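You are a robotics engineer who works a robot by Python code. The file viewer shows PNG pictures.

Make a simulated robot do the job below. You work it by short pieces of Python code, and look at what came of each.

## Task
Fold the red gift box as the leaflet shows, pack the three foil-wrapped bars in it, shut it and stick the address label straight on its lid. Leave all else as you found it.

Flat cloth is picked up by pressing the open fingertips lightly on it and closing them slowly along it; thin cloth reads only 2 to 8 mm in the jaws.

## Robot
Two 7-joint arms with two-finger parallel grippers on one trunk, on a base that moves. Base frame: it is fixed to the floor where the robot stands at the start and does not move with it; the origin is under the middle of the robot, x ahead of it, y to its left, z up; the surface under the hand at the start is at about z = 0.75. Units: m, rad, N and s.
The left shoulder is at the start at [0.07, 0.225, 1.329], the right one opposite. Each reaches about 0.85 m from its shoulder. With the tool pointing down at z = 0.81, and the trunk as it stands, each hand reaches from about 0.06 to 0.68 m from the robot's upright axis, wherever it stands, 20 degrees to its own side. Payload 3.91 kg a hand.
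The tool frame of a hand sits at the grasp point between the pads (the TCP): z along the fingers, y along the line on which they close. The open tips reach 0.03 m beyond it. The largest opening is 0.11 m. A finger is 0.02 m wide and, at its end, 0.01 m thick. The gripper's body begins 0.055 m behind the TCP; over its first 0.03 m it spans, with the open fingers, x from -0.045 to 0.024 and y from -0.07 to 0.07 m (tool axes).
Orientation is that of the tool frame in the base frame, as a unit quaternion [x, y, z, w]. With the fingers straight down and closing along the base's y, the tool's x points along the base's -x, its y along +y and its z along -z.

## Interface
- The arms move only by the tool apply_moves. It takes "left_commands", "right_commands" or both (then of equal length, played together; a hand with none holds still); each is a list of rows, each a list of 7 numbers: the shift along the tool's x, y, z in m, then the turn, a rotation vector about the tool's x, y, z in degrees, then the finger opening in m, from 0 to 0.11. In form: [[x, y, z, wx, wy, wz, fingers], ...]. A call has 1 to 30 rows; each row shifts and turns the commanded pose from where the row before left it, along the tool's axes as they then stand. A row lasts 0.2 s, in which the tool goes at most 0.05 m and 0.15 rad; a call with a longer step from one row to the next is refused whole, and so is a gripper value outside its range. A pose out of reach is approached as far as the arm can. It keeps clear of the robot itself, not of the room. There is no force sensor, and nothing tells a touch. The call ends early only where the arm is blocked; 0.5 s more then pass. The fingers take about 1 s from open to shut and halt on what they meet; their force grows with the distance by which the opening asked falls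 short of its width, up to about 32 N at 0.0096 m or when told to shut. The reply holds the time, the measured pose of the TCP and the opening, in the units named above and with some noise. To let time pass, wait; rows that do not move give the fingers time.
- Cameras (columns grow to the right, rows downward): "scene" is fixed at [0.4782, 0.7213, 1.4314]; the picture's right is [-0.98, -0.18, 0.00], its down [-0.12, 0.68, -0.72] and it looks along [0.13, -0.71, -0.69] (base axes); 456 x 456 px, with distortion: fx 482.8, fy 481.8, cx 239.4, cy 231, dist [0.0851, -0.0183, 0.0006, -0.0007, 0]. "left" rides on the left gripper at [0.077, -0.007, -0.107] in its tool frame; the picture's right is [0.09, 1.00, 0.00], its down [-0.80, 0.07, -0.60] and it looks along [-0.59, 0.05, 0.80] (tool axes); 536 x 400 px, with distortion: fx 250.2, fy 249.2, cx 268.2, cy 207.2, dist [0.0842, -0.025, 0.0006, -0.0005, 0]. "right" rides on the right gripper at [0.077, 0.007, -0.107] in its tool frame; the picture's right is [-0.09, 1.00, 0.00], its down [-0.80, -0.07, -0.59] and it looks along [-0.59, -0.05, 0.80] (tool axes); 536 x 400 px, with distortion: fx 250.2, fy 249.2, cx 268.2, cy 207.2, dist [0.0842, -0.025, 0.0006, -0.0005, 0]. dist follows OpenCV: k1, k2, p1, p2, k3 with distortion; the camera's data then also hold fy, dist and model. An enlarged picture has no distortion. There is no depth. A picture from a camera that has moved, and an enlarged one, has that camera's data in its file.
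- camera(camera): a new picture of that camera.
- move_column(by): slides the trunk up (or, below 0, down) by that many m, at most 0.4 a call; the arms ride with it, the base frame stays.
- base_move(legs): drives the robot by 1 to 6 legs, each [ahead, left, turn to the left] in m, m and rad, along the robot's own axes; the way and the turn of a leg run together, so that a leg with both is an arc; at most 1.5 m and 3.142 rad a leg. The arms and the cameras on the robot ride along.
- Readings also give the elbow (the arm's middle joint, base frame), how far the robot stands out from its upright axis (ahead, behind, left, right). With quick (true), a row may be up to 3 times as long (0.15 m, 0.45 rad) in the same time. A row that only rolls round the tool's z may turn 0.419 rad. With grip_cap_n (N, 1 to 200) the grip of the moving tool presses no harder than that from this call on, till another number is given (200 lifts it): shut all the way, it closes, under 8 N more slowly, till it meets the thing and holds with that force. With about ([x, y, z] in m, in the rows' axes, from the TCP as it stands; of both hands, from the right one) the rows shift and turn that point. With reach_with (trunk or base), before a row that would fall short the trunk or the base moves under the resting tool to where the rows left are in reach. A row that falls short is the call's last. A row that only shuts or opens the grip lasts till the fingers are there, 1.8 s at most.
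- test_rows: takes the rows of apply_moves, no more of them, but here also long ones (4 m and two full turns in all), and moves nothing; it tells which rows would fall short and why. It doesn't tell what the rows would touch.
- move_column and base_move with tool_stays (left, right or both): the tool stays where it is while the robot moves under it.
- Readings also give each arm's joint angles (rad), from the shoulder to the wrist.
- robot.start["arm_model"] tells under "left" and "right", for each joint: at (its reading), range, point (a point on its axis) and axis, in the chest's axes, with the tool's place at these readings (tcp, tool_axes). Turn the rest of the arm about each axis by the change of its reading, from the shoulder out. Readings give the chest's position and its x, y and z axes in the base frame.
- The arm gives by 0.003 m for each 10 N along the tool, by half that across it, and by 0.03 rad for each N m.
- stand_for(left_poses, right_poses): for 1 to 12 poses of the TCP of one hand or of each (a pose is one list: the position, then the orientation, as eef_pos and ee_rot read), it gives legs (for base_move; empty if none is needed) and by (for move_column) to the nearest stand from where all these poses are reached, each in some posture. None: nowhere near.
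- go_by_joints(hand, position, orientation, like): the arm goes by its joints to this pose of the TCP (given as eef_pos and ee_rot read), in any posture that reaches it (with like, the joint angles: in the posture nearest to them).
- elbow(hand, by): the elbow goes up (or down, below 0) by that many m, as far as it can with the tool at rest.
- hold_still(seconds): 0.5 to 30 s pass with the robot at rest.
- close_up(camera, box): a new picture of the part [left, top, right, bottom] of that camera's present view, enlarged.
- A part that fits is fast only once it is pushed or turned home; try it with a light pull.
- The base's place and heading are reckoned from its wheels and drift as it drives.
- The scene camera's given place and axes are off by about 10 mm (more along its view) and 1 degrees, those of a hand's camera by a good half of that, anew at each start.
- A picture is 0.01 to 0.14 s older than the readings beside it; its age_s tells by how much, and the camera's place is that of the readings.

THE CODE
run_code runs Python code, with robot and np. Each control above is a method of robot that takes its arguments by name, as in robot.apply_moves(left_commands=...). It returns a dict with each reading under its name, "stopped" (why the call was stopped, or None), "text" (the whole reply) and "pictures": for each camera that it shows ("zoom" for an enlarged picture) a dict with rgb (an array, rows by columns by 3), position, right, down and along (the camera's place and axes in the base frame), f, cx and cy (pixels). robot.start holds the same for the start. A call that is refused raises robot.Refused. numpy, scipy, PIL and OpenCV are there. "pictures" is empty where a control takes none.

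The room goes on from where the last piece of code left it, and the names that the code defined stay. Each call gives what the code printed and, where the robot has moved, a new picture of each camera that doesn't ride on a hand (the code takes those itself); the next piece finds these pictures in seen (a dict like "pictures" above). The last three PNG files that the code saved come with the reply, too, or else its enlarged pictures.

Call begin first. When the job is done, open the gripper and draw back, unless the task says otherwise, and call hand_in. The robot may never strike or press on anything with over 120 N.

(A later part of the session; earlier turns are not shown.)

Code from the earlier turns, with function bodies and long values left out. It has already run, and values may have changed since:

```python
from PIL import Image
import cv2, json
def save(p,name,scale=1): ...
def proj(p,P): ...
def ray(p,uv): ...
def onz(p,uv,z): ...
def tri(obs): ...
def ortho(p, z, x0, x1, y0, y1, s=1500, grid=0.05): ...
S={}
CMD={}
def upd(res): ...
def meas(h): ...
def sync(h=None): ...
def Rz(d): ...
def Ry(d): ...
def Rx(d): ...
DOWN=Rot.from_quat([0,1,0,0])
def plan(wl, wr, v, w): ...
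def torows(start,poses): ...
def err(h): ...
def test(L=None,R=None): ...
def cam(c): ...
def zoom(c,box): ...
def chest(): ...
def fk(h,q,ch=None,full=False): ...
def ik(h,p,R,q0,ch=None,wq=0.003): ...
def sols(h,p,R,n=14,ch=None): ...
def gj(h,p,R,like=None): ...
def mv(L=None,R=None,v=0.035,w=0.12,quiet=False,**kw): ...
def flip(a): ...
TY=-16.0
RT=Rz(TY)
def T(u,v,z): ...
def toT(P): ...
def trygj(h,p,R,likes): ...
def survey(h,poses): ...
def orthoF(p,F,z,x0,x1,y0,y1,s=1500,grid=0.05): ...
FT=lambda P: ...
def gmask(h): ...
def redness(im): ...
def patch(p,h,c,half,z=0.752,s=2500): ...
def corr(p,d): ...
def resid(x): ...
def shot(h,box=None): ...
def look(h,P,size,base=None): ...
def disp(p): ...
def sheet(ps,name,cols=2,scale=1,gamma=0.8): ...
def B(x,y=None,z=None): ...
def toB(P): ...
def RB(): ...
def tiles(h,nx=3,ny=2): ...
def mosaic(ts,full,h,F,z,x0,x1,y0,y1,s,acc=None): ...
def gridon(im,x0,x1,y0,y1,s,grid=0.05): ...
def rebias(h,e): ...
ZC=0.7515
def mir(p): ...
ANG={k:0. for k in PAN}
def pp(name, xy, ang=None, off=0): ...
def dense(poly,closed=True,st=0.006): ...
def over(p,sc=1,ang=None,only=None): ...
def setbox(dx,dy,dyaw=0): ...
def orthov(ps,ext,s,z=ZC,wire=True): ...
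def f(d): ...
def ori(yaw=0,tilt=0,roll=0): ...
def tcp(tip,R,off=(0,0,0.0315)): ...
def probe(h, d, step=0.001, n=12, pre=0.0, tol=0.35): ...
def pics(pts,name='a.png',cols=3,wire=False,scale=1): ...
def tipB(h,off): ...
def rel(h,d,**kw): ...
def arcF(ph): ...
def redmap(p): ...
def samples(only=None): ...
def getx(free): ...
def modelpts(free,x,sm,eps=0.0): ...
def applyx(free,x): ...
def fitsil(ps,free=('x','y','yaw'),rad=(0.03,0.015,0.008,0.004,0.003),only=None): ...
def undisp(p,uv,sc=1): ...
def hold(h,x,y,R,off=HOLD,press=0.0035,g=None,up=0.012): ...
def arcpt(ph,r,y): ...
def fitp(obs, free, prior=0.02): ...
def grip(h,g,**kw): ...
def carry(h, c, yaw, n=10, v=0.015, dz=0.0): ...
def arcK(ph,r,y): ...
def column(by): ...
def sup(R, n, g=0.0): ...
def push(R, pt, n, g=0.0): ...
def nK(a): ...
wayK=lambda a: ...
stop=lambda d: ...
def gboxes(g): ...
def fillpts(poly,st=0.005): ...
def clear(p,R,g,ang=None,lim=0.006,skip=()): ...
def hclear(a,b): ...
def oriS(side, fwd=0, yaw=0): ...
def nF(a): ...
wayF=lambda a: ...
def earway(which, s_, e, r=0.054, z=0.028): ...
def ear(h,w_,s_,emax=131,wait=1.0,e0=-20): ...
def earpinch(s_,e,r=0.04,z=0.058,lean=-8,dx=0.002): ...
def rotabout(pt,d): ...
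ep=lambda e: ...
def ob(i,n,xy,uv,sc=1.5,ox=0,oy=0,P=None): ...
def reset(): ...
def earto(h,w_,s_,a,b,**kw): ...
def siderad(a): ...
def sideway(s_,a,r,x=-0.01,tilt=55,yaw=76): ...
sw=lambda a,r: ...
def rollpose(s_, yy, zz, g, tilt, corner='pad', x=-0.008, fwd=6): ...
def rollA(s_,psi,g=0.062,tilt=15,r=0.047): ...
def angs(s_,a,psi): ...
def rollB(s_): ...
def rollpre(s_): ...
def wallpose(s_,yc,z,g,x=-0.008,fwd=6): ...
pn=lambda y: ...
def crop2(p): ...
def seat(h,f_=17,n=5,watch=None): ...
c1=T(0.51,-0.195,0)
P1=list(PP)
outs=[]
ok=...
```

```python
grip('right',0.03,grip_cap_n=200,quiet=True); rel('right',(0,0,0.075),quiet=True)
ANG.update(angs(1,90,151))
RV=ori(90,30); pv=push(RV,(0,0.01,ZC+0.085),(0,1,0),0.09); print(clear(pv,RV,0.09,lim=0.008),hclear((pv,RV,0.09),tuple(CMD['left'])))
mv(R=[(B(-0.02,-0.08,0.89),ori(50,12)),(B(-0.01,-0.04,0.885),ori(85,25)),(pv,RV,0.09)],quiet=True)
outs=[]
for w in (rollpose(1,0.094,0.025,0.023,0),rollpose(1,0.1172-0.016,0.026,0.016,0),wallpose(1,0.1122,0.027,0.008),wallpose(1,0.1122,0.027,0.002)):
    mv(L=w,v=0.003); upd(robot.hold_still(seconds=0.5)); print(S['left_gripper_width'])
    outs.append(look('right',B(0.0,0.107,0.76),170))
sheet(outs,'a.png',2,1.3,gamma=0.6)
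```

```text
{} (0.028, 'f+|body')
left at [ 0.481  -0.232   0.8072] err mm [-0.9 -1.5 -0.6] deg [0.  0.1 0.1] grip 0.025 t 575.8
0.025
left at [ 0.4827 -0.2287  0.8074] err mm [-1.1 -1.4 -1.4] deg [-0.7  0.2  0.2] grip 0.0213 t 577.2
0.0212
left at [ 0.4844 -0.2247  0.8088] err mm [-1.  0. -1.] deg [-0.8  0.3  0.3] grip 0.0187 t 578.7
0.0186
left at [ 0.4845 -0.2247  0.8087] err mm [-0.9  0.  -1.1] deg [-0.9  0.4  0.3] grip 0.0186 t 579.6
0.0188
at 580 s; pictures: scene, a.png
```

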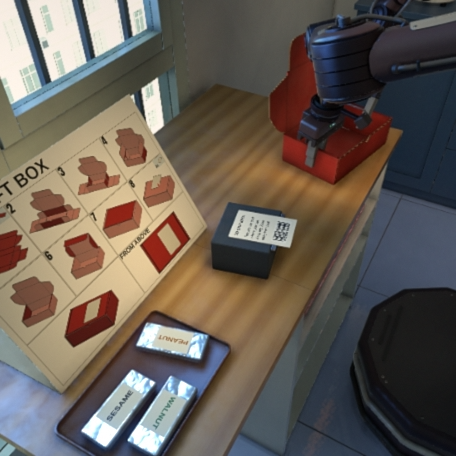

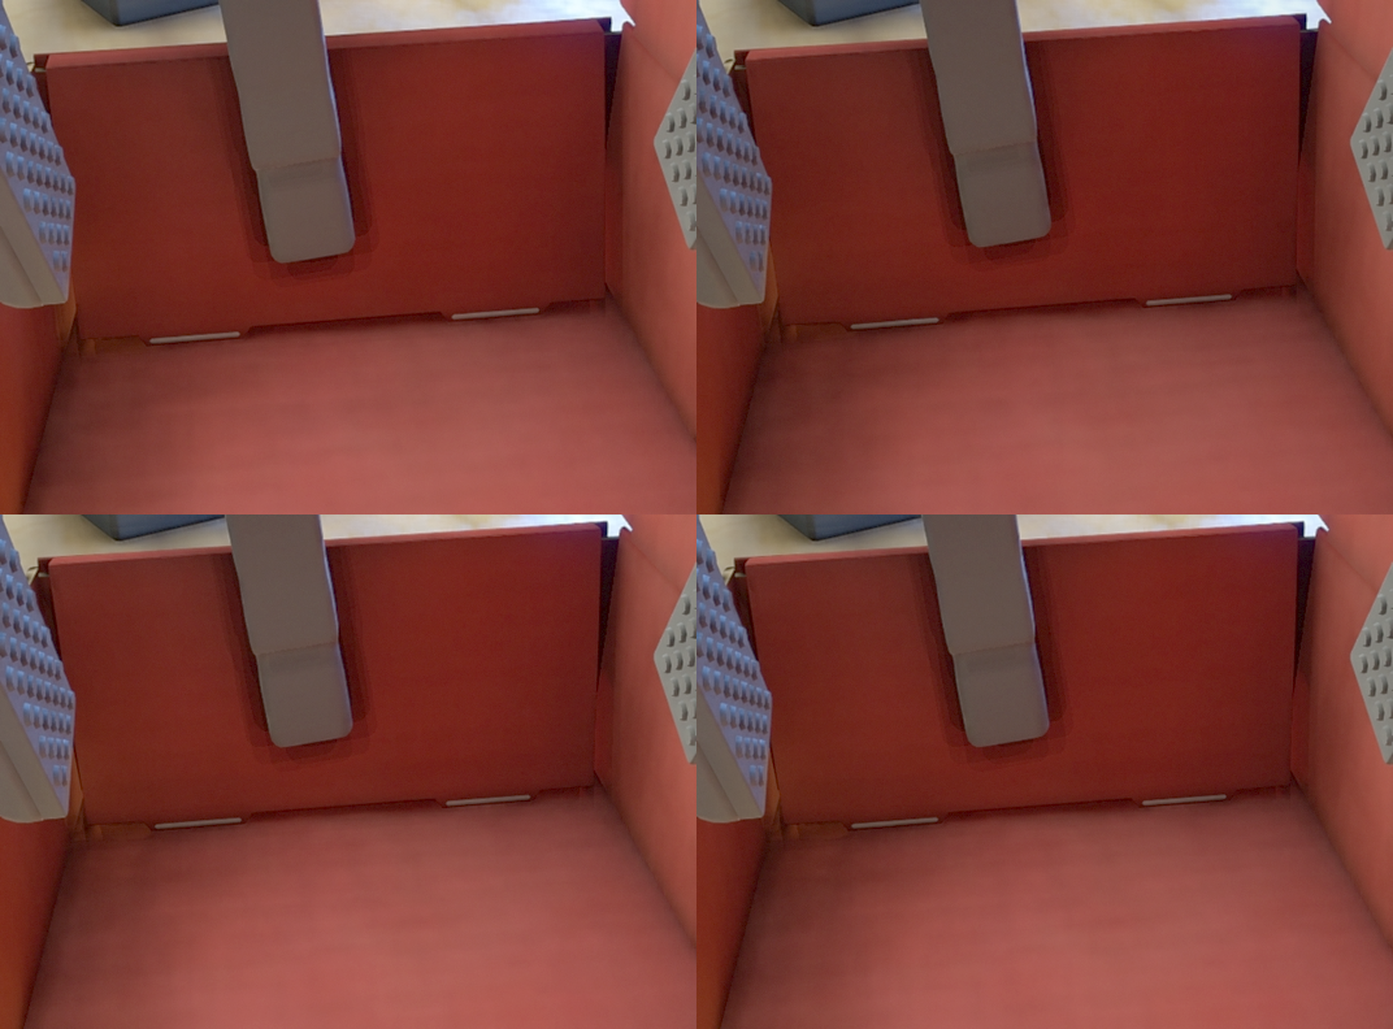

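```python
outs=[]
for w in (wallpose(1,0.1105,0.027,0.021),wallpose(1,0.1065,0.027,0.026),wallpose(1,0.1055,0.016,0.027),wallpose(1,0.1105,0.017,0.012),wallpose(1,0.1122,0.018,0.002)):
    mv(L=w,v=0.004); upd(robot.hold_still(seconds=0.5)); print(S['left_gripper_width'])
    outs.append(look('right',B(0.0,0.107,0.76),170))
sheet(outs[1:],'a.png',2,1.3,gamma=0.6)
```

```text
left at [ 0.484  -0.2263  0.8086] err mm [-0.5 -0.1 -1.2] deg [0.1 0.1 0.2] grip 0.0226 t 581.2
0.0226
left at [ 0.4832 -0.2305  0.8083] err mm [ 0.8 -0.9 -1.5] deg [ 0.1 -0.1  0.2] grip 0.026 t 583.7
0.026
left at [ 0.4822 -0.2301  0.7961] err mm [ 0.3  0.4 -2.7] deg [-0.2 -0.   0.1] grip 0.027 t 585.6
0.027
left at [ 0.4852 -0.2256  0.799 ] err mm [ 0.7  0.6 -0.8] deg [-1.   0.3  0.2] grip 0.0188 t 587.3
0.0187
left at [ 0.486  -0.2232  0.7992] err mm [ 0.6  1.5 -1.6] deg [-0.2 -0.  -0. ] grip 0.009 t 589.2
0.0086
at 590 s; pictures: scene, a.png
```

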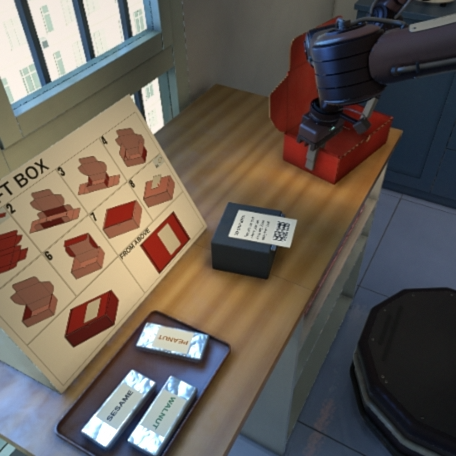

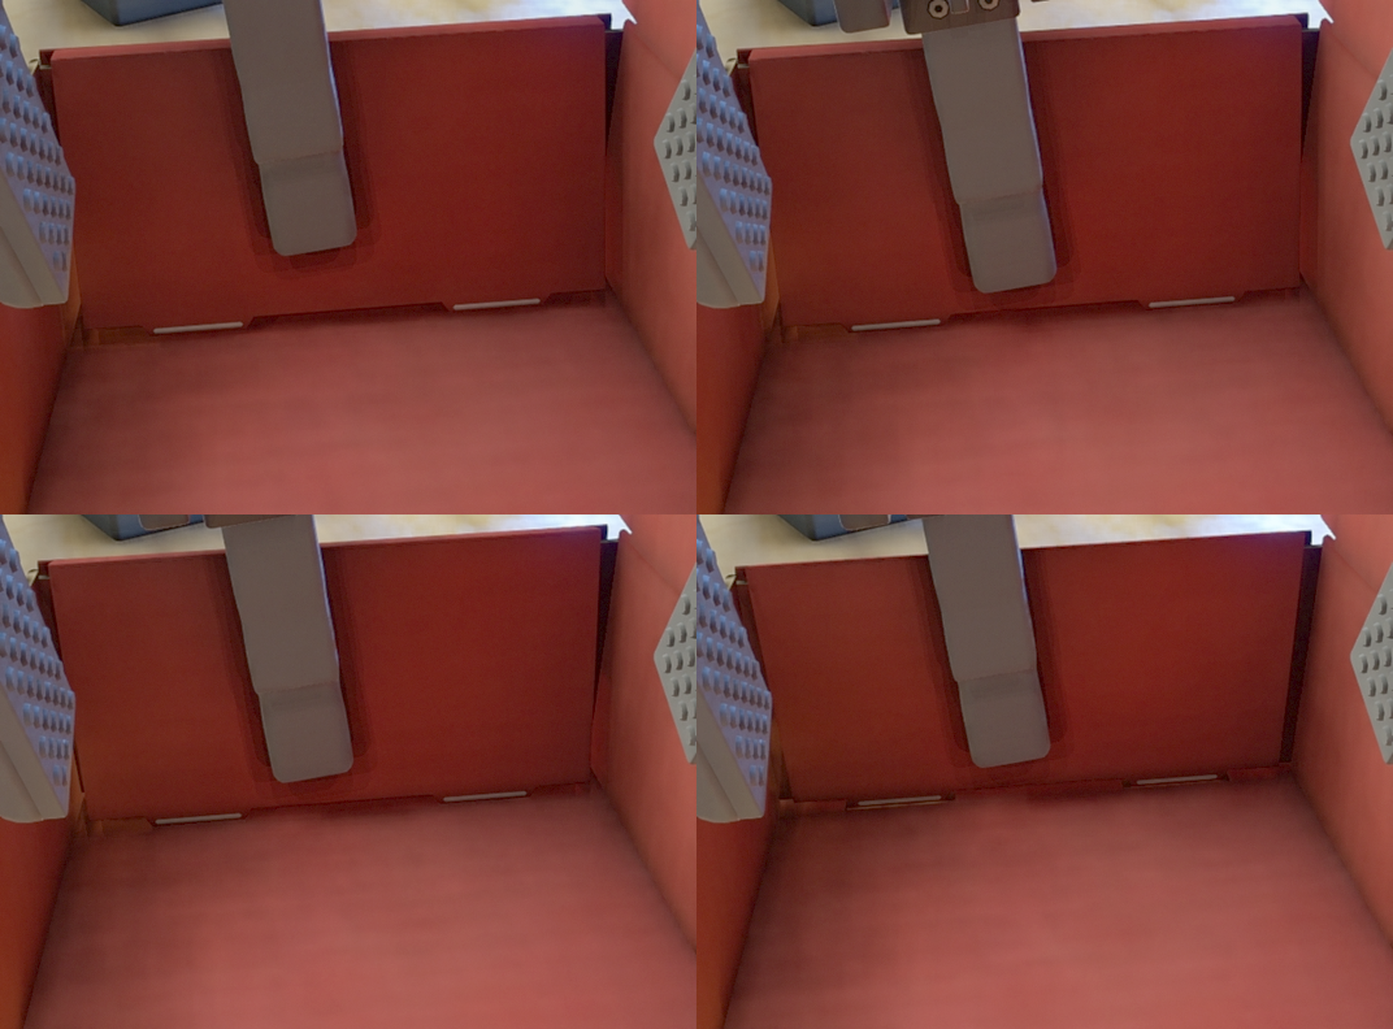

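```python
grip('left',0.0,grip_cap_n=14,quiet=True); e0=err('left')[0][2]
br=shot('right'); wt=lambda:look('right',B(-0.035,0.108,0.753),89,br)
o=[wt()]
for i in range(4):
    rel('left',(0,0,-0.003),quiet=True,v=0.002); print(round(meas('left')[0][2],4),round(err('left')[0][2]-e0,1),S['left_gripper_width'])
o.append(wt())
rel('left',(0,0,(err('left')[0][2]-e0)/1000-0.003),quiet=True,v=0.003)
grip('left',0.02,grip_cap_n=200,quiet=True); o.append(wt())
sheet(o,'a.png',3,1,gamma=0.6)
```

```text
0.7988 2.6 0.0089
0.799 5.8 0.0095
0.7984 8.2 0.0096
0.794 6.8 0.0096
at 595 s; pictures: scene, a.png
```

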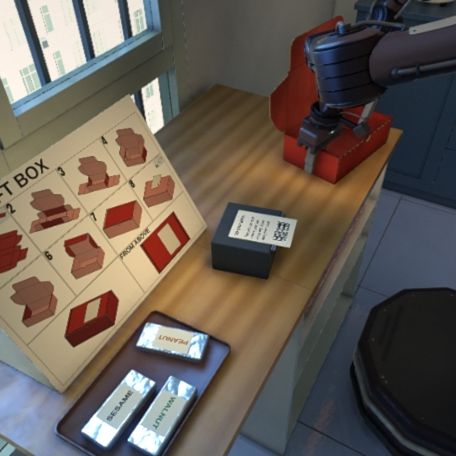

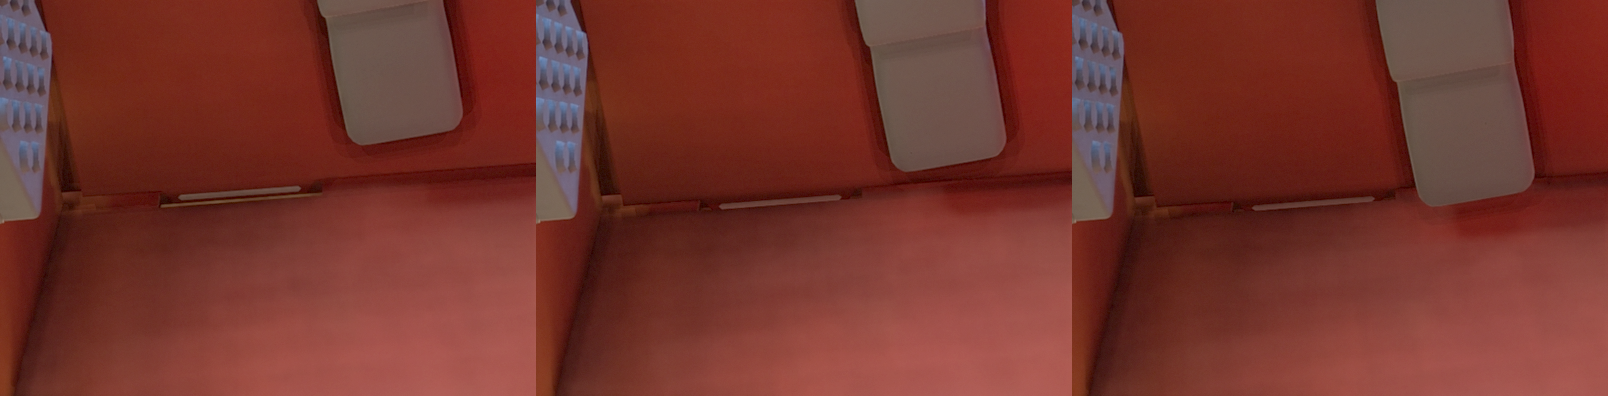

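```python
mv(L=wallpose(1,0.1115,0.026,0.02),quiet=True,v=0.01)
o=seat('left',watch=wt)
ANG.update(oL=90,sL=83,iL=97)
rel('left',(0,0,0.08),quiet=True)
sheet([o[0],o[3],o[-1]],'a.png',3,1,gamma=0.6)
mv(L=(B(-0.04,0.17,0.93),ori(-40,20),0.11),quiet=True)
pics([('right',(0,0.108,0.78),200),('scene',(0.02,0,0.83),170)],'b.png',2,scale=1.4)
```

```text
0.8071 3.0
0.8071 6.0
0.8071 9.0
0.807 11.9
0.8014 9.3
at 606 s; pictures: scene, a.png, b.png
```

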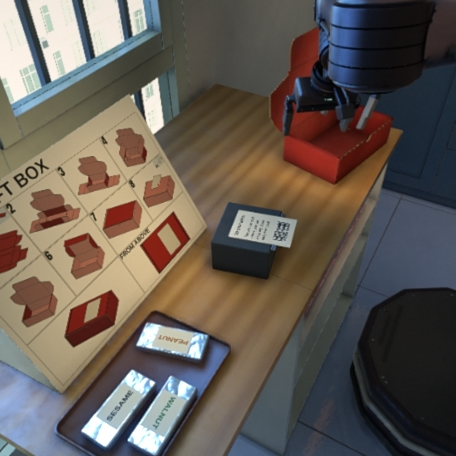

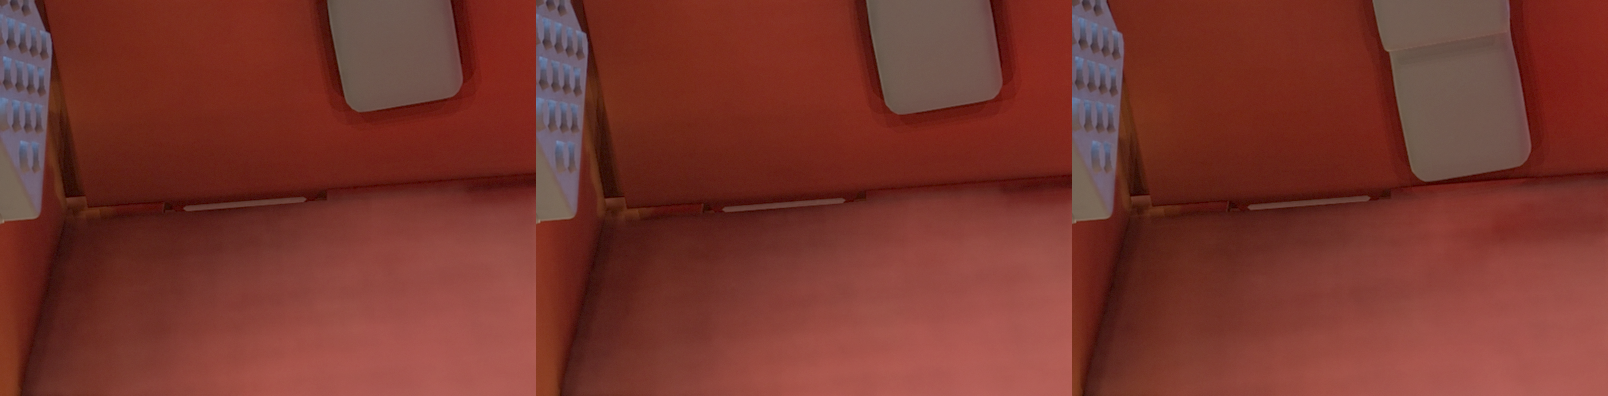

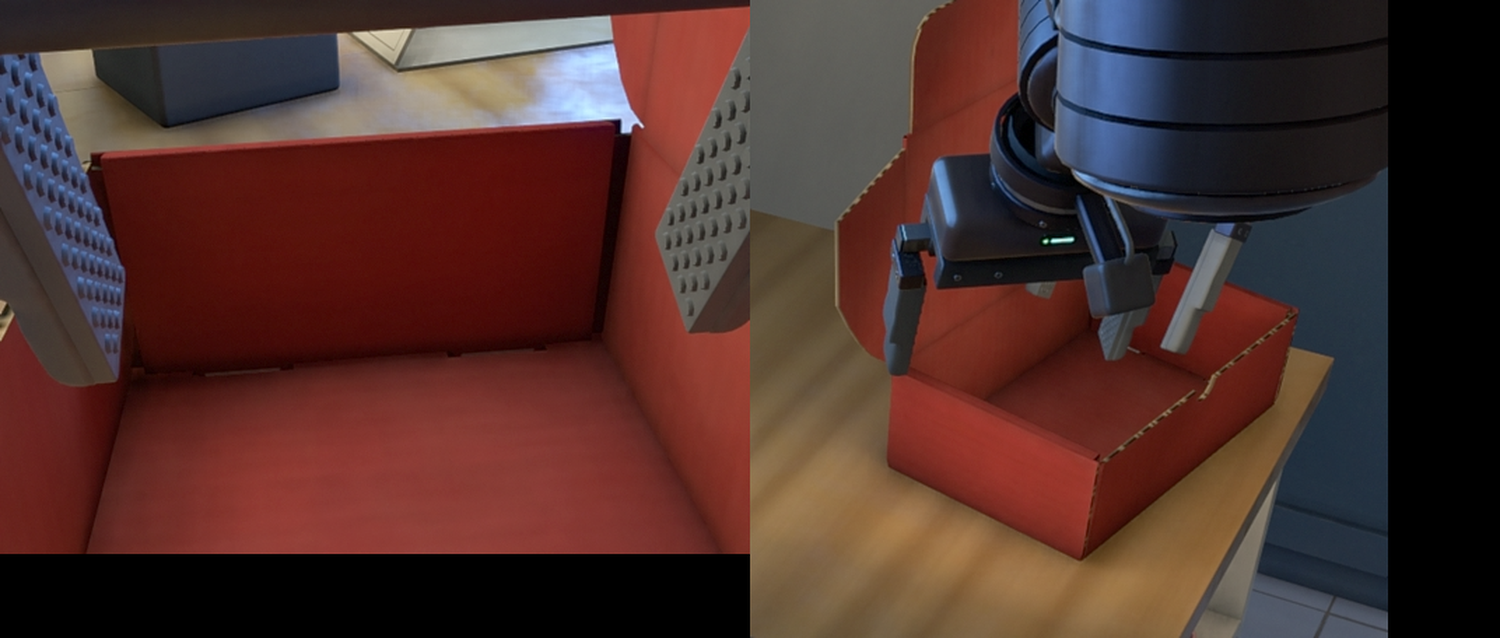

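```python
mv(R=[(B(-0.01,-0.05,0.89),ori(70,20),0.03),(wallpose(-1,0.1115,0.10,0.03)[0],oriS(0,6),0.03)],quiet=True)
pics([('right',(-0.04,-0.11,0.79),200)],'b.png',1,wire=True)
mv(L=(T(0.42,0.2,0.98),RT*Rz(-20)*Ry(-15)*DOWN,0.11),quiet=True)
mv(R=wallpose(-1,0.1115,0.035,0.03),quiet=True)
grip('right',0.014,quiet=True); grip('right',0.0,grip_cap_n=12)
carry('right',T(0.50,-0.13,0),TY-10)
grip('right',0.03,grip_cap_n=200,quiet=True); rel('right',(0,0,0.08),quiet=True)
mv(R=(T(0.38,-0.45,0.98),RT*Rz(20)*Ry(-10)*DOWN,0.11),quiet=True)
mv(L=(T(0.46,0.45,0.96),RT*Rz(0)*Ry(-8)*DOWN,0.11)); upd(robot.hold_still(seconds=0.5))
pb1=shot('left'); Image.fromarray(orthoF(pb1,FT,0.77,0.4,0.72,0.3,0.75,s=2500)).save('a.png')
```

```text
right at [ 0.3682 -0.4145  0.8159] err mm [-2.   2.  -1.9] deg [-0.1  0.1  0.2] grip 0.0094 t 615.3
right at [ 0.3843 -0.3585  0.8157] err mm [-1.5 -0.5 -2.1] deg [-0.  -0.1 -0. ] grip 0.0094 t 618.3
STOPPED None ['right hand out of reach, approached as far as the arm can: row 3 (row 3: joint 5, 7 at its end (1 is at the shoulder); short by 0.01 m and 0.0 rad)']
right err [ -0.2698  -1.2521 -11.7274] [-0.091  -0.2085  0.3208]
left at [0.5667 0.3081 0.9603] err mm [0.5 2.3 0.3] deg [-0.3 -0.1 -0. ] grip 0.1098 t 625.6
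at 626 s; pictures: scene, b.png, a.png
```

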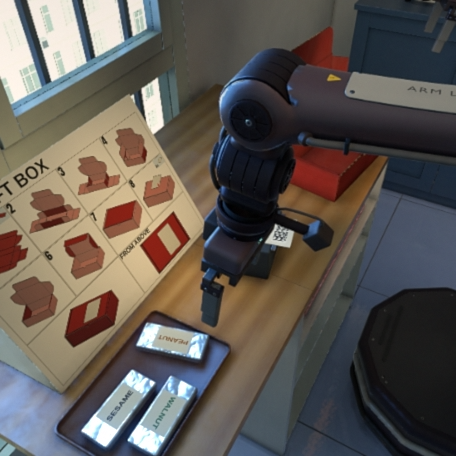

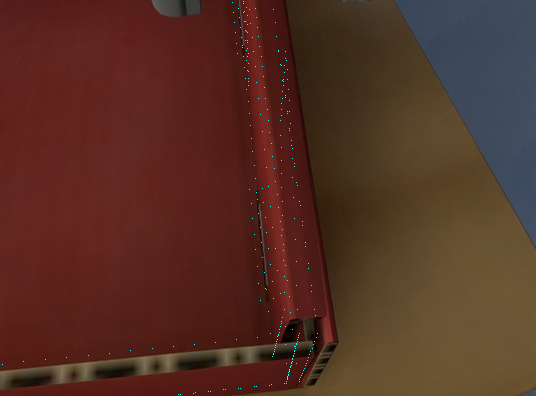

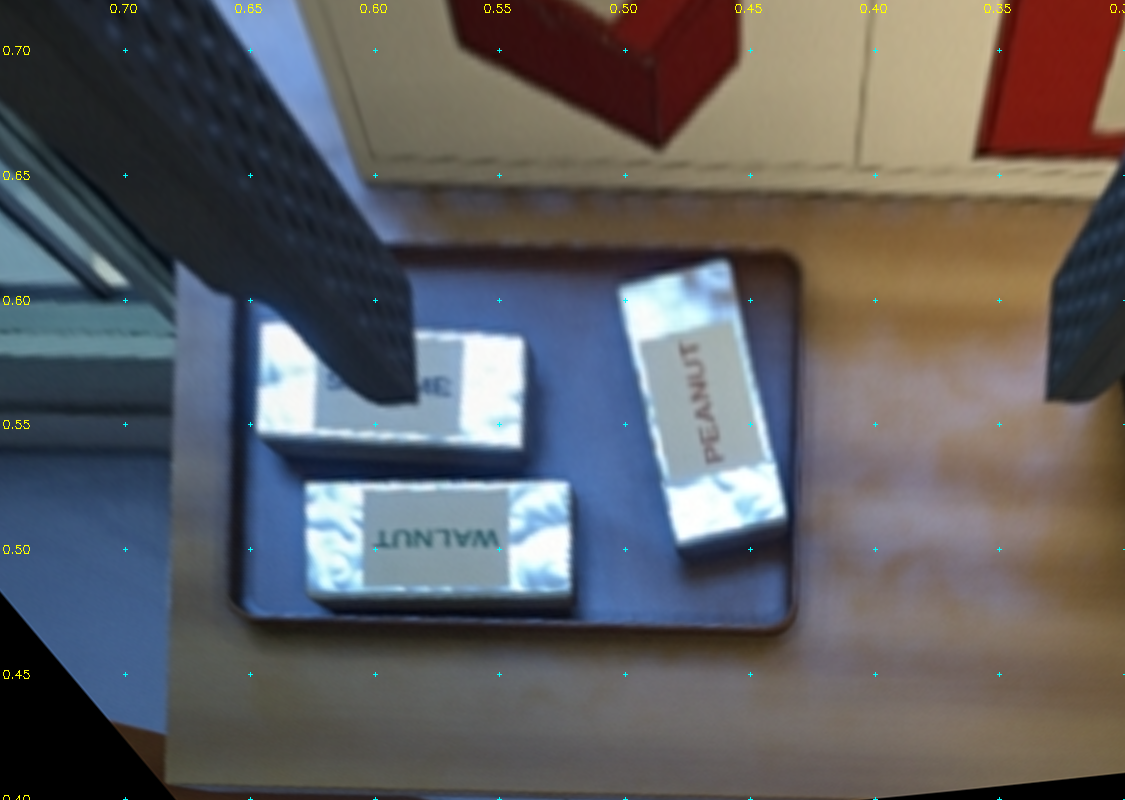

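```python
res=upd(robot.base_move(legs=[[0,0.12,0]])); print(res['stopped'],S['robot x, y, heading'],toT(np.r_[S['robot x, y, heading'][:2],0])); sync()
PB=[]
for P_,R_ in ((T(0.52,0.56,0.90),RT*DOWN),(T(0.55,0.50,0.90),RT*Rz(-80)*Ry(5)*DOWN)):
    mv(L=(P_,R_)); upd(robot.hold_still(seconds=0.5)); PB.append(shot('left')); print(S['left_joint angles'])
sheet([orthoF(p,FT,0.772,0.45,0.65,0.40,0.68,s=2800) for p in PB],'a.png',2,gamma=1)
```

```text
None [0.0615, -0.0091, -0.28] [0.0616 0.0082 0.    ]
left at [0.6539 0.3957 0.8992] err mm [-0.3  0.7 -0.8] deg [ 0.2 -0.3 -0.1] grip 0.1098 t 629.2
[1.461, 1.279, -1.655, 1.203, -1.381, 0.033, 1.501]
left at [0.6674 0.3283 0.8984] err mm [ 0.9 -0.7 -1.6] deg [0.2 0.1 0.1] grip 0.1098 t 632.6
[1.641, 1.15, -1.908, 1.323, -1.34, 0.009, 0.358]
at 633 s; pictures: scene, a.png
```

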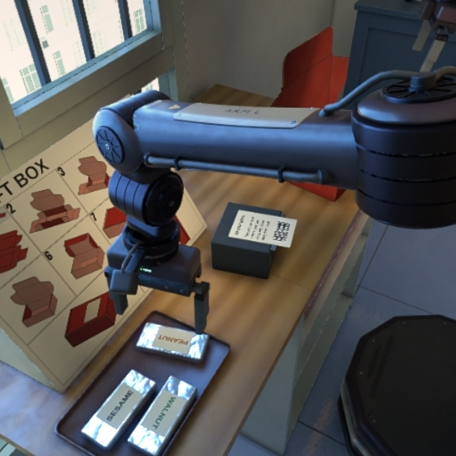

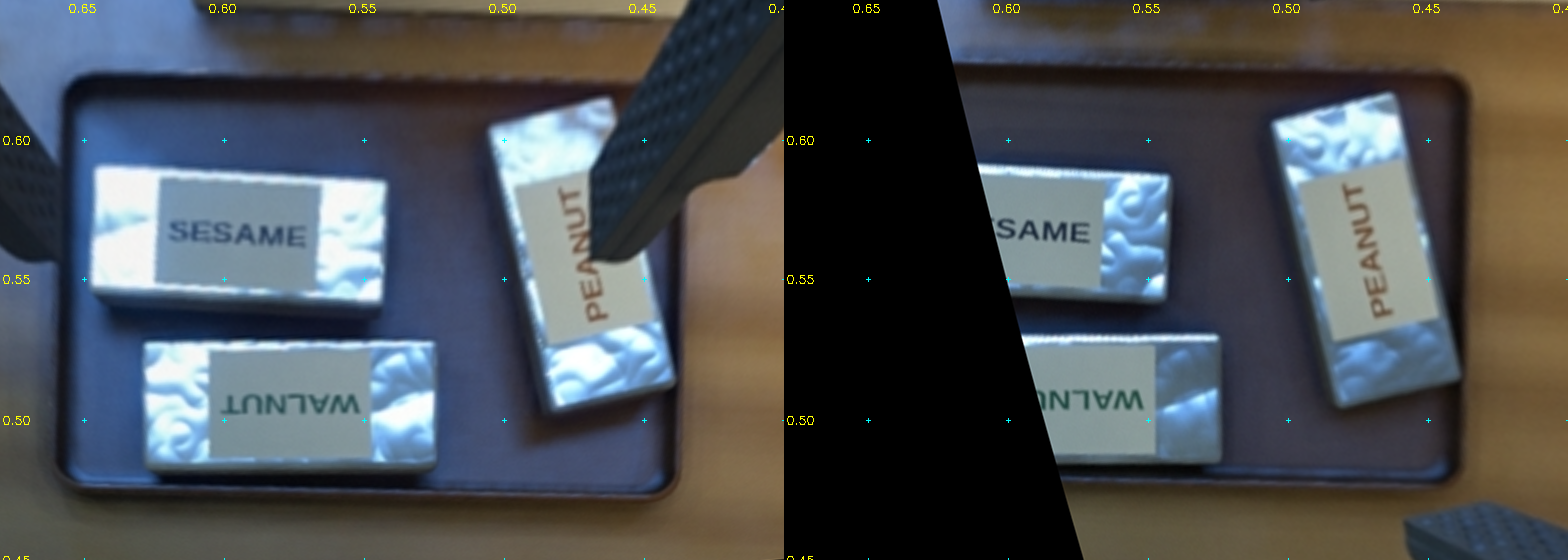

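```python
bs=shot('scene'); bl=shot('left')
sheet([look('scene',T(0.50,0.53,0.76),100,bs),look('left',T(0.49,0.47,0.76),150,bl)],'a.png',2,1.5)
def ort(p,col,row): return proj(p,T(0.65-row/2800,0.68-col/2800,0.772))[0]
for a,b in (((371,348),(371,346)),((321,184),(320,182)),((551,344),(550,341)),((656,497),(660,488))):
    X,r_=tri([(PB[0],ort(PB[0],*a)),(PB[1],ort(PB[1],*b))]); print(toT(X),r_)
```

```text
[0.5264 0.5474 0.7701] [array([-0.,  0.]), array([ 0. , -0.1])]
[0.5854 0.5656 0.7701] [array([0.1, 0. ]), array([-0. ,  0.2])]
[0.5282 0.4824 0.7691] [array([ 0.2, -0. ]), array([0. , 0.1])]
[0.4737 0.4408 0.7633] [array([-1.1,  0. ]), array([ 0.1, -0.7])]
at 633 s; pictures: a.png
```

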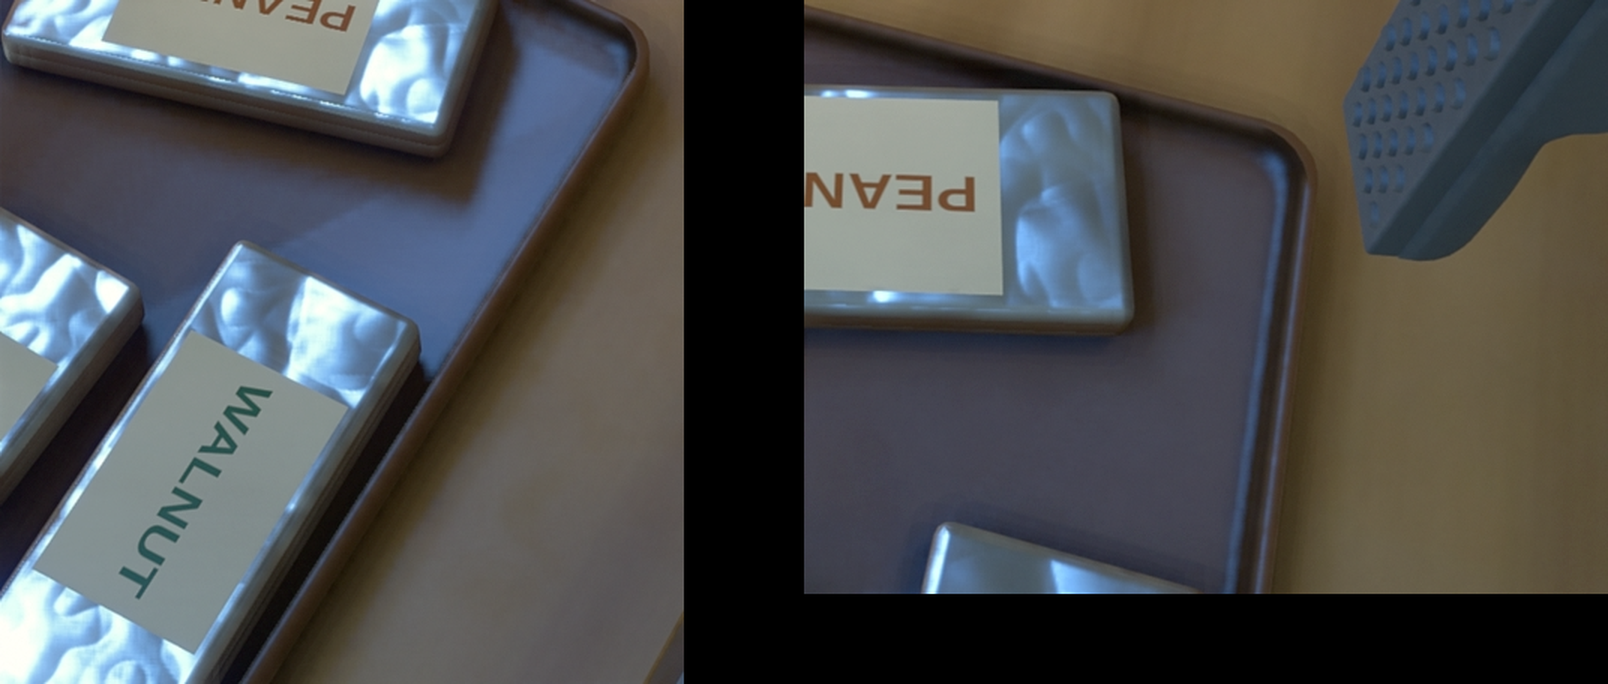

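```python
BARS={'peanut':(0.5595,0.472,12.4),'sesame':(0.5665,0.5948,-92.6),'walnut':(0.5065,0.5765,-90)}
def barpose(n,zt): u,v,y=BARS[n]; return (T(u,v,zt+0.0315),RT*Rz(y)*DOWN)
def place(y,zt,x=0.006): R=ori(0,0); return (tcp((x,y,zt),R),R)
for y in (-0.062,0.062): print(clear(*place(y,ZC+0.010),0.05,lim=0.008))
mid=(T(0.45,0.2,0.93),RT*Rz(-10)*DOWN)
test(L=[barpose('peanut',0.85),barpose('peanut',0.763),barpose('peanut',0.88),mid,place(-0.062,0.86),place(-0.062,0.76)])
```

```text
{'f-|eKR': 7.2, 'f-|sR': 6.8, 'f-|iR': 6.8}
{'f+|sL': 6.8, 'f+|iL': 6.8}
left hand would fall short: row 5, 6 (row 5: the arm would meet the robot's body; short by 0.036 m and 0.0 rad; no clear posture reaches the last pose from here; it does with the base 0.0 m ahead and -0.1 to the left; it does with the tool turned by [-0.227, 0.122, 0.0] rad about the base axes; with reach_with the robot looks for a place from which the rows are in reach)
at 633 s; pictures: scene
```

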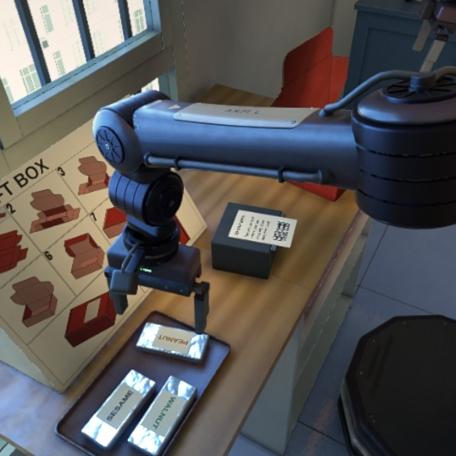

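```python
test(L=[barpose('peanut',0.85),barpose('peanut',0.763),barpose('peanut',0.88),mid,place(0.0,0.85),place(0.0,0.76)])
mv(L=[(*barpose('peanut',0.84),0.056),barpose('peanut',0.785)]); upd(robot.hold_still(seconds=0.5))
def overpts(p,Xs,sc=1.0):
    im=p['rgb'].copy()
    for u in proj(p,Xs):
        if abs(u).max()<5000: cv2.circle(im,(int(round(u[0])),int(round(u[1]))),1,(0,255,0),1)
    return im if p['cam']=='scene' else flip(im)
def barpts(n,z=0.77):
    u,v,y=BARS[n]; return np.array([T(u,v,z)+(RT*Rz(y)).apply([a,b,0]) for a,b in dense([(-.0525,-.0225),(.0525,-.0225),(.0525,.0225),(-.0525,.0225)])])
def fingerpts(h,zt):
    p,R=meas(h); g=S[h+'_gripper_width']; X=np.array([p+R.apply([a,s_*(g/2+b),0.0315]) for s_ in(1,-1) for a,b in dense([(-.01,0),(.01,0),(.01,.01),(-.01,.01)],st=0.003)]); X[:,2]=zt; return X
p=look('left',T(*BARS['peanut'][:2],0.77),260); sheet([overpts(p,np.vstack([barpts('peanut'),fingerpts('left',0.765)]))],'a.png',1,1.6,gamma=1)
```

```text
every row is in reach
left at [0.6657 0.2984 0.8159] err mm [-2.2 -1.1 -0.6] deg [-0.  -0.1  0. ] grip 0.0556 t 636.7
at 637 s; pictures: scene, a.png
```

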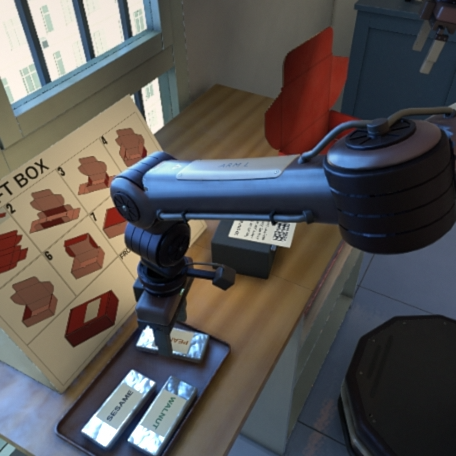

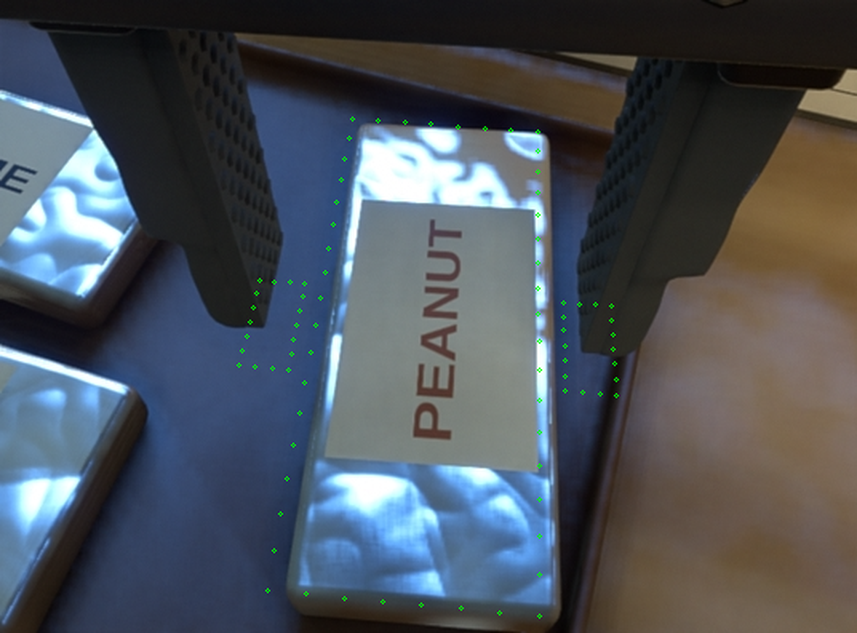

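```python
tp,tR=meas('left'); g=S['left_gripper_width']
X=np.array([tp+tR.apply([a,s_*g/2,0.0315]) for s_ in(1,-1) for a in(0.01,-0.01)])
U=(np.array([535,395])-proj(p,X))*1.6; print(U, p['rgb'].shape)
print((np.array([535,395])-proj(p['raw'],X))*1.6)
print(tR.inv().apply(p['raw']['position']-tp))
```

```text
[[274.5657 325.5204]
 [293.6227 234.7394]
 [580.048  348.6501]
 [576.7316 254.6172]] (396, 536, 3)
[[271.2635 328.8959]
 [290.9069 238.3718]
 [574.5657 352.9219]
 [572.2496 258.9271]]
[ 0.0775 -0.0062 -0.1061]
at 637 s; pictures: none, as the robot has not moved
```

```python
def trel(h,d,g=None,**kw):
    return mv(**{('L' if h=='left' else 'R'):(CMD[h][0]+CMD[h][1].apply(d),None,g)},**kw)
trel('left',(0,-0.0015,0),0.052,quiet=True)
trel('left',(0,0,0.015),v=0.008)
for i in range(4):
    trel('left',(0,0,0.002),quiet=True); print(round(meas('left')[0][2]-0.0315,4),err('left')[0])
    if err('left')[0][2]>1.5: break
o=[look('left',T(*BARS['peanut'][:2],0.77),260),look('scene',T(*BARS['peanut'][:2],0.77),76)]
sheet(o,'a.png',2,1.4)
```

```text
left at [0.6678 0.2982 0.8018] err mm [-0.   0.2  0.3] deg [ 0.1 -0.   0. ] grip 0.0522 t 639.5
0.7676 [-0.6326  1.3006 -0.4   ]
0.7662 [-0.2326  2.5006  0.2   ]
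0.766 [-0.3326  2.4006  2.    ]
at 641 s; pictures: scene, a.png
```

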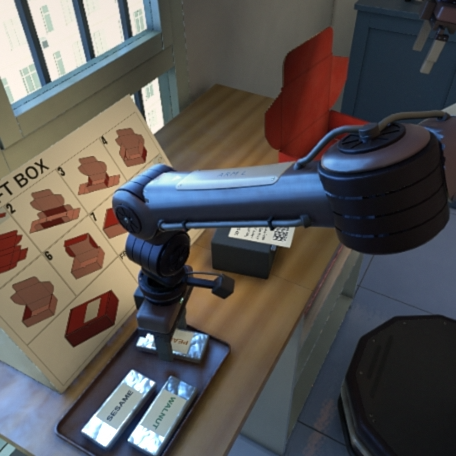

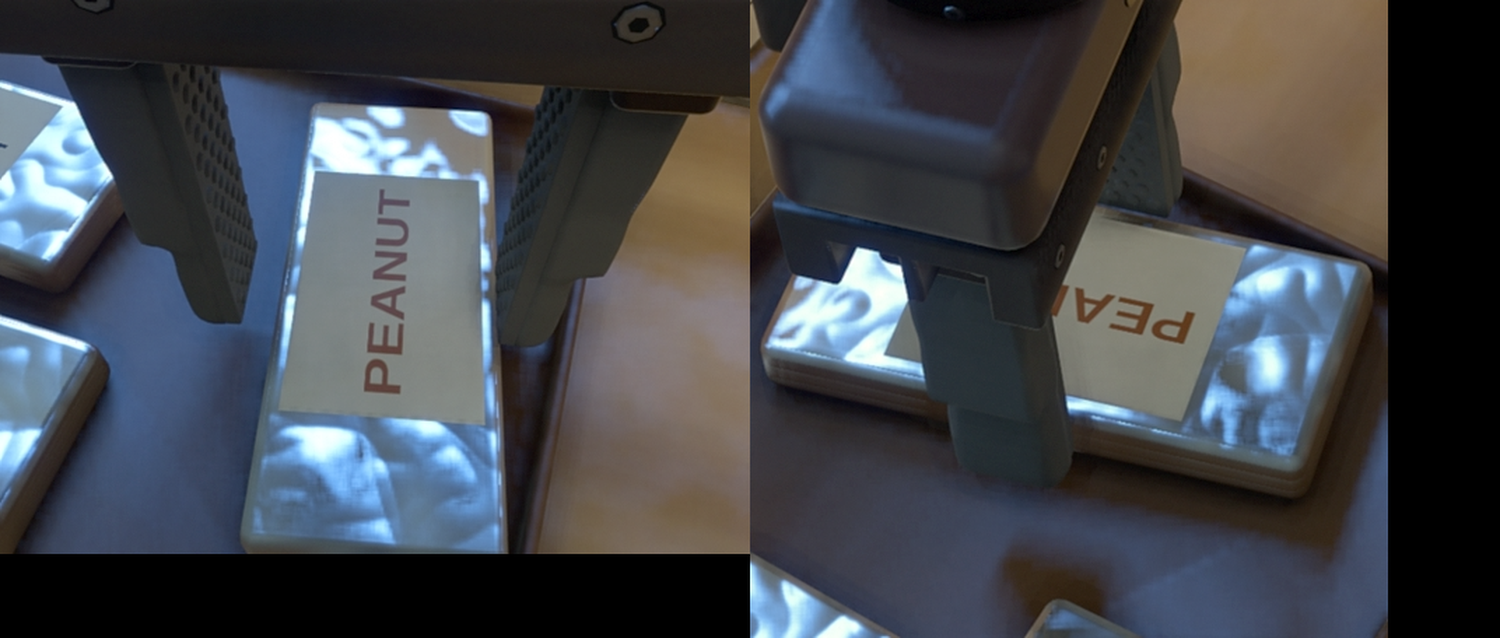

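```python
trel('left',(0,0,-0.0022),quiet=True)
trel('left',(0,0.007,0),v=0.002)
for i in range(4):
    trel('left',(0,0,0.002),quiet=True); print(round(meas('left')[0][2]-0.0315,4),err('left')[0])
    if err('left')[0][2]>1.5: break
o=[look('left',T(*BARS['peanut'][:2],0.77),260)]
sheet(o,'a.png',1,1.4)
```

```text
left at [0.6696 0.3061 0.7974] err mm [ 1.3  1.1 -0.3] deg [0. 0. 0.] grip 0.0522 t 642.6
0.7658 [1.3279 1.2144 1.6   ]
at 643 s; pictures: scene, a.png
```

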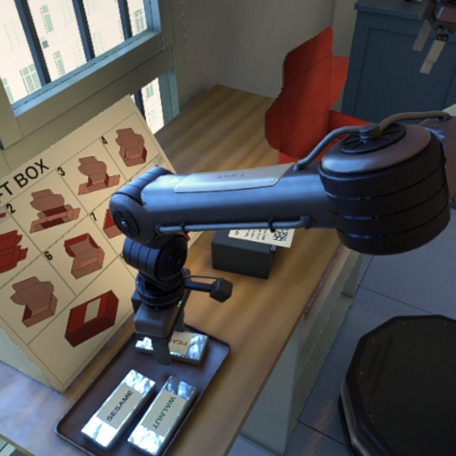

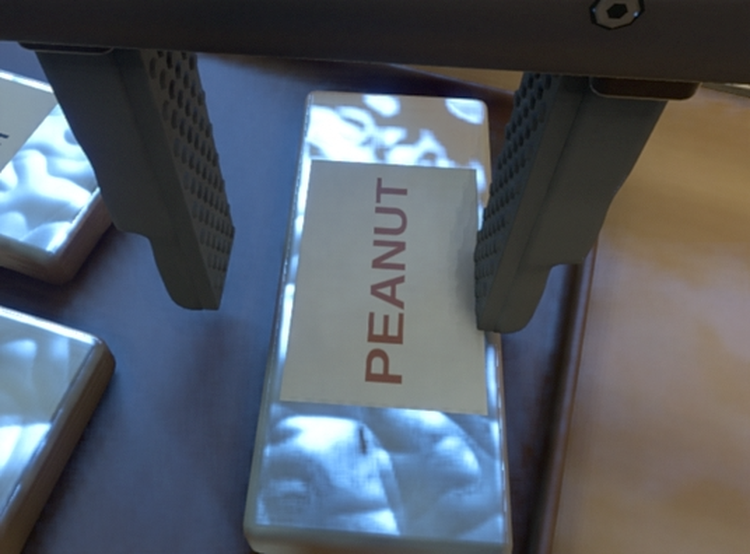

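```python
trel('left',(0,0,-0.006),quiet=True)
trel('left',(0,-0.0065,0),v=0.003,quiet=True)
o=[look('left',T(*BARS['peanut'][:2],0.77),260)]
trel('left',(0,0,0.004),quiet=True)
for i in range(5):
    trel('left',(0,0,0.002),quiet=True); print(round(meas('left')[0][2]-0.0315,4),err('left')[0])
    if err('left')[0][2]>1.5: break
o.append(look('left',T(*BARS['peanut'][:2],0.77),260))
sheet(o,'a.png',2,1.4)
```

```text
0.7666 [1.336  1.6016 2.4   ]
at 645 s; pictures: scene, a.png
```

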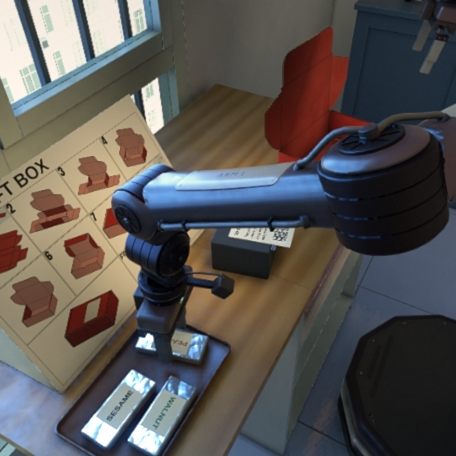

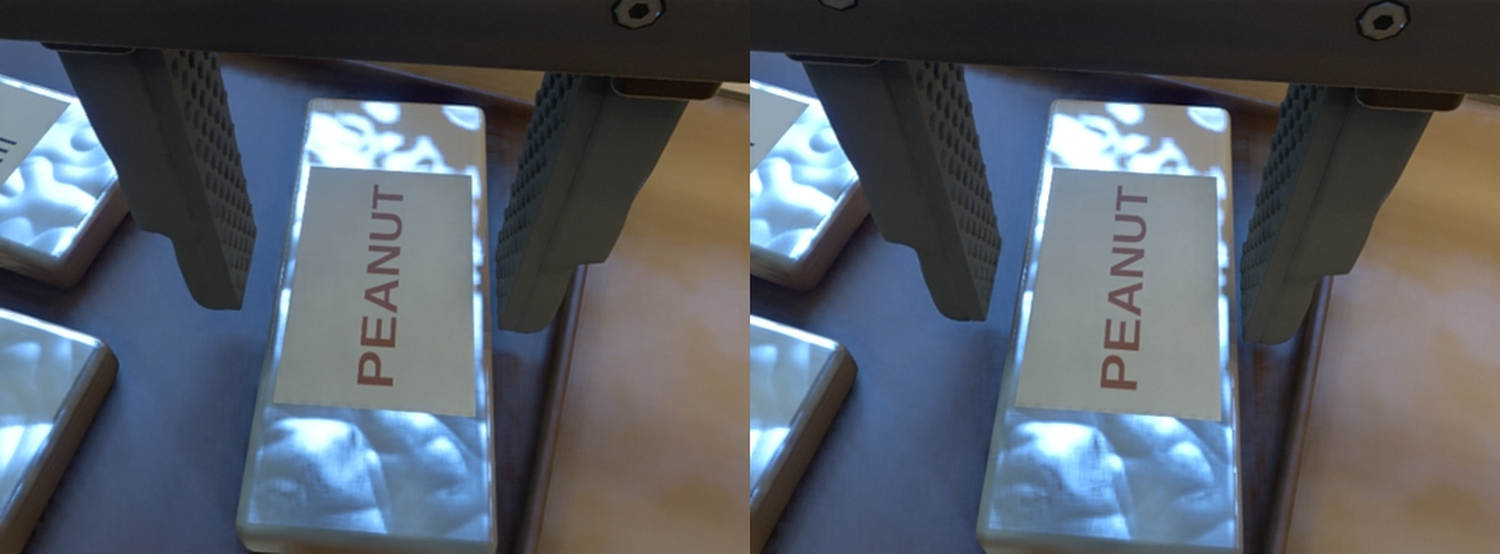

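```python
trel('left',(0,0,-0.004),quiet=True); trel('left',(0,-0.0022,0),quiet=True)
prev=meas('left')[0][2]
for i in range(6):
    trel('left',(0,0,0.002),quiet=True); z=meas('left')[0][2]; print(round(z-0.0315,4),err('left')[0])
    if abs(z-prev)<0.0003 and err('left')[0][2]>1.5: break
    prev=z
sheet([look('left',T(*BARS['peanut'][:2],0.77),260)],'a.png',1,1.4)
```

```text
0.7665 [1.1742 1.7973 0.3   ]
0.7641 [ 0.3742  1.9973 -0.1   ]
0.7631 [2.3742 1.4973 0.9   ]
0.7596 [ 1.0742  1.7973 -0.6   ]
0.7563 [ 1.1742  1.6973 -1.9   ]
0.7557 [ 0.9742  1.1973 -0.5   ]
at 650 s; pictures: scene, a.png
```

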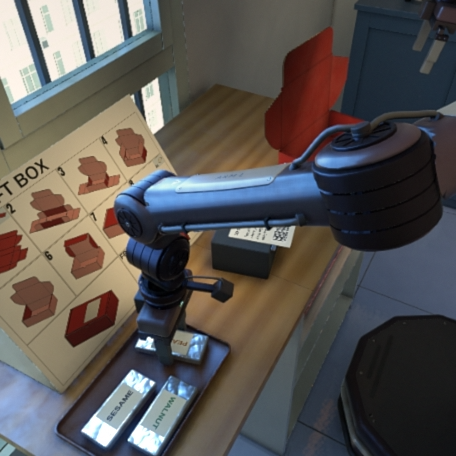

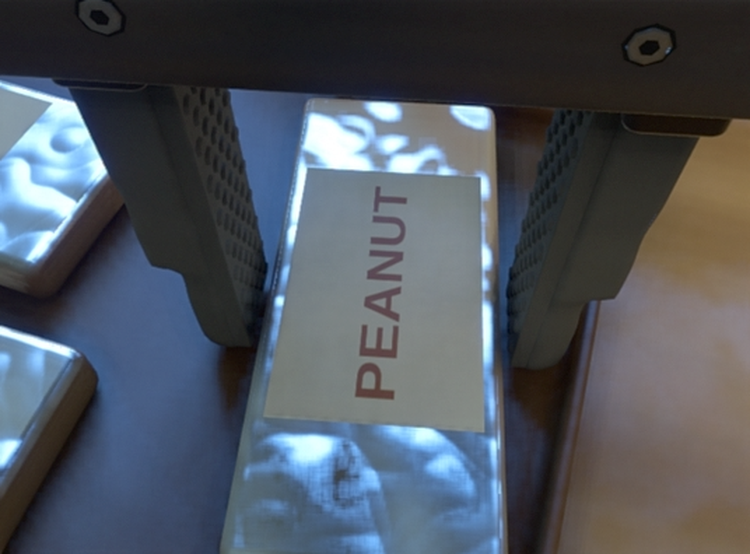

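```python
grip('left',0.0,grip_cap_n=12)
trel('left',(0,0,-0.03),v=0.01); print(S['left_gripper_width'])
mv(L=[barpose('peanut',0.885),mid,place(0.03,0.875,x=-0.005),place(0.0,0.845)],v=0.03)
upd(robot.hold_still(seconds=0.5))
pics([('left',(0,0,0),None)]); sheet([over(PP[0])],'a.png',1,2)
```

```text
left at [0.6687 0.2977 0.7874] err mm [ 1.   1.4 -0.3] deg [ 0.1 -0.   0. ] grip 0.0473 t 651.2
left at [0.6694 0.2982 0.8184] err mm [1.7 1.9 0.7] deg [ 0.4  0.2 -0.1] grip 0.0473 t 652.3
0.0473
left at [ 0.4508 -0.2659  0.8754] err mm [ 0.6 -0.5 -1.1] deg [0.2 0.1 0.2] grip 0.0473 t 658.2
at 659 s; pictures: scene, a.png
```

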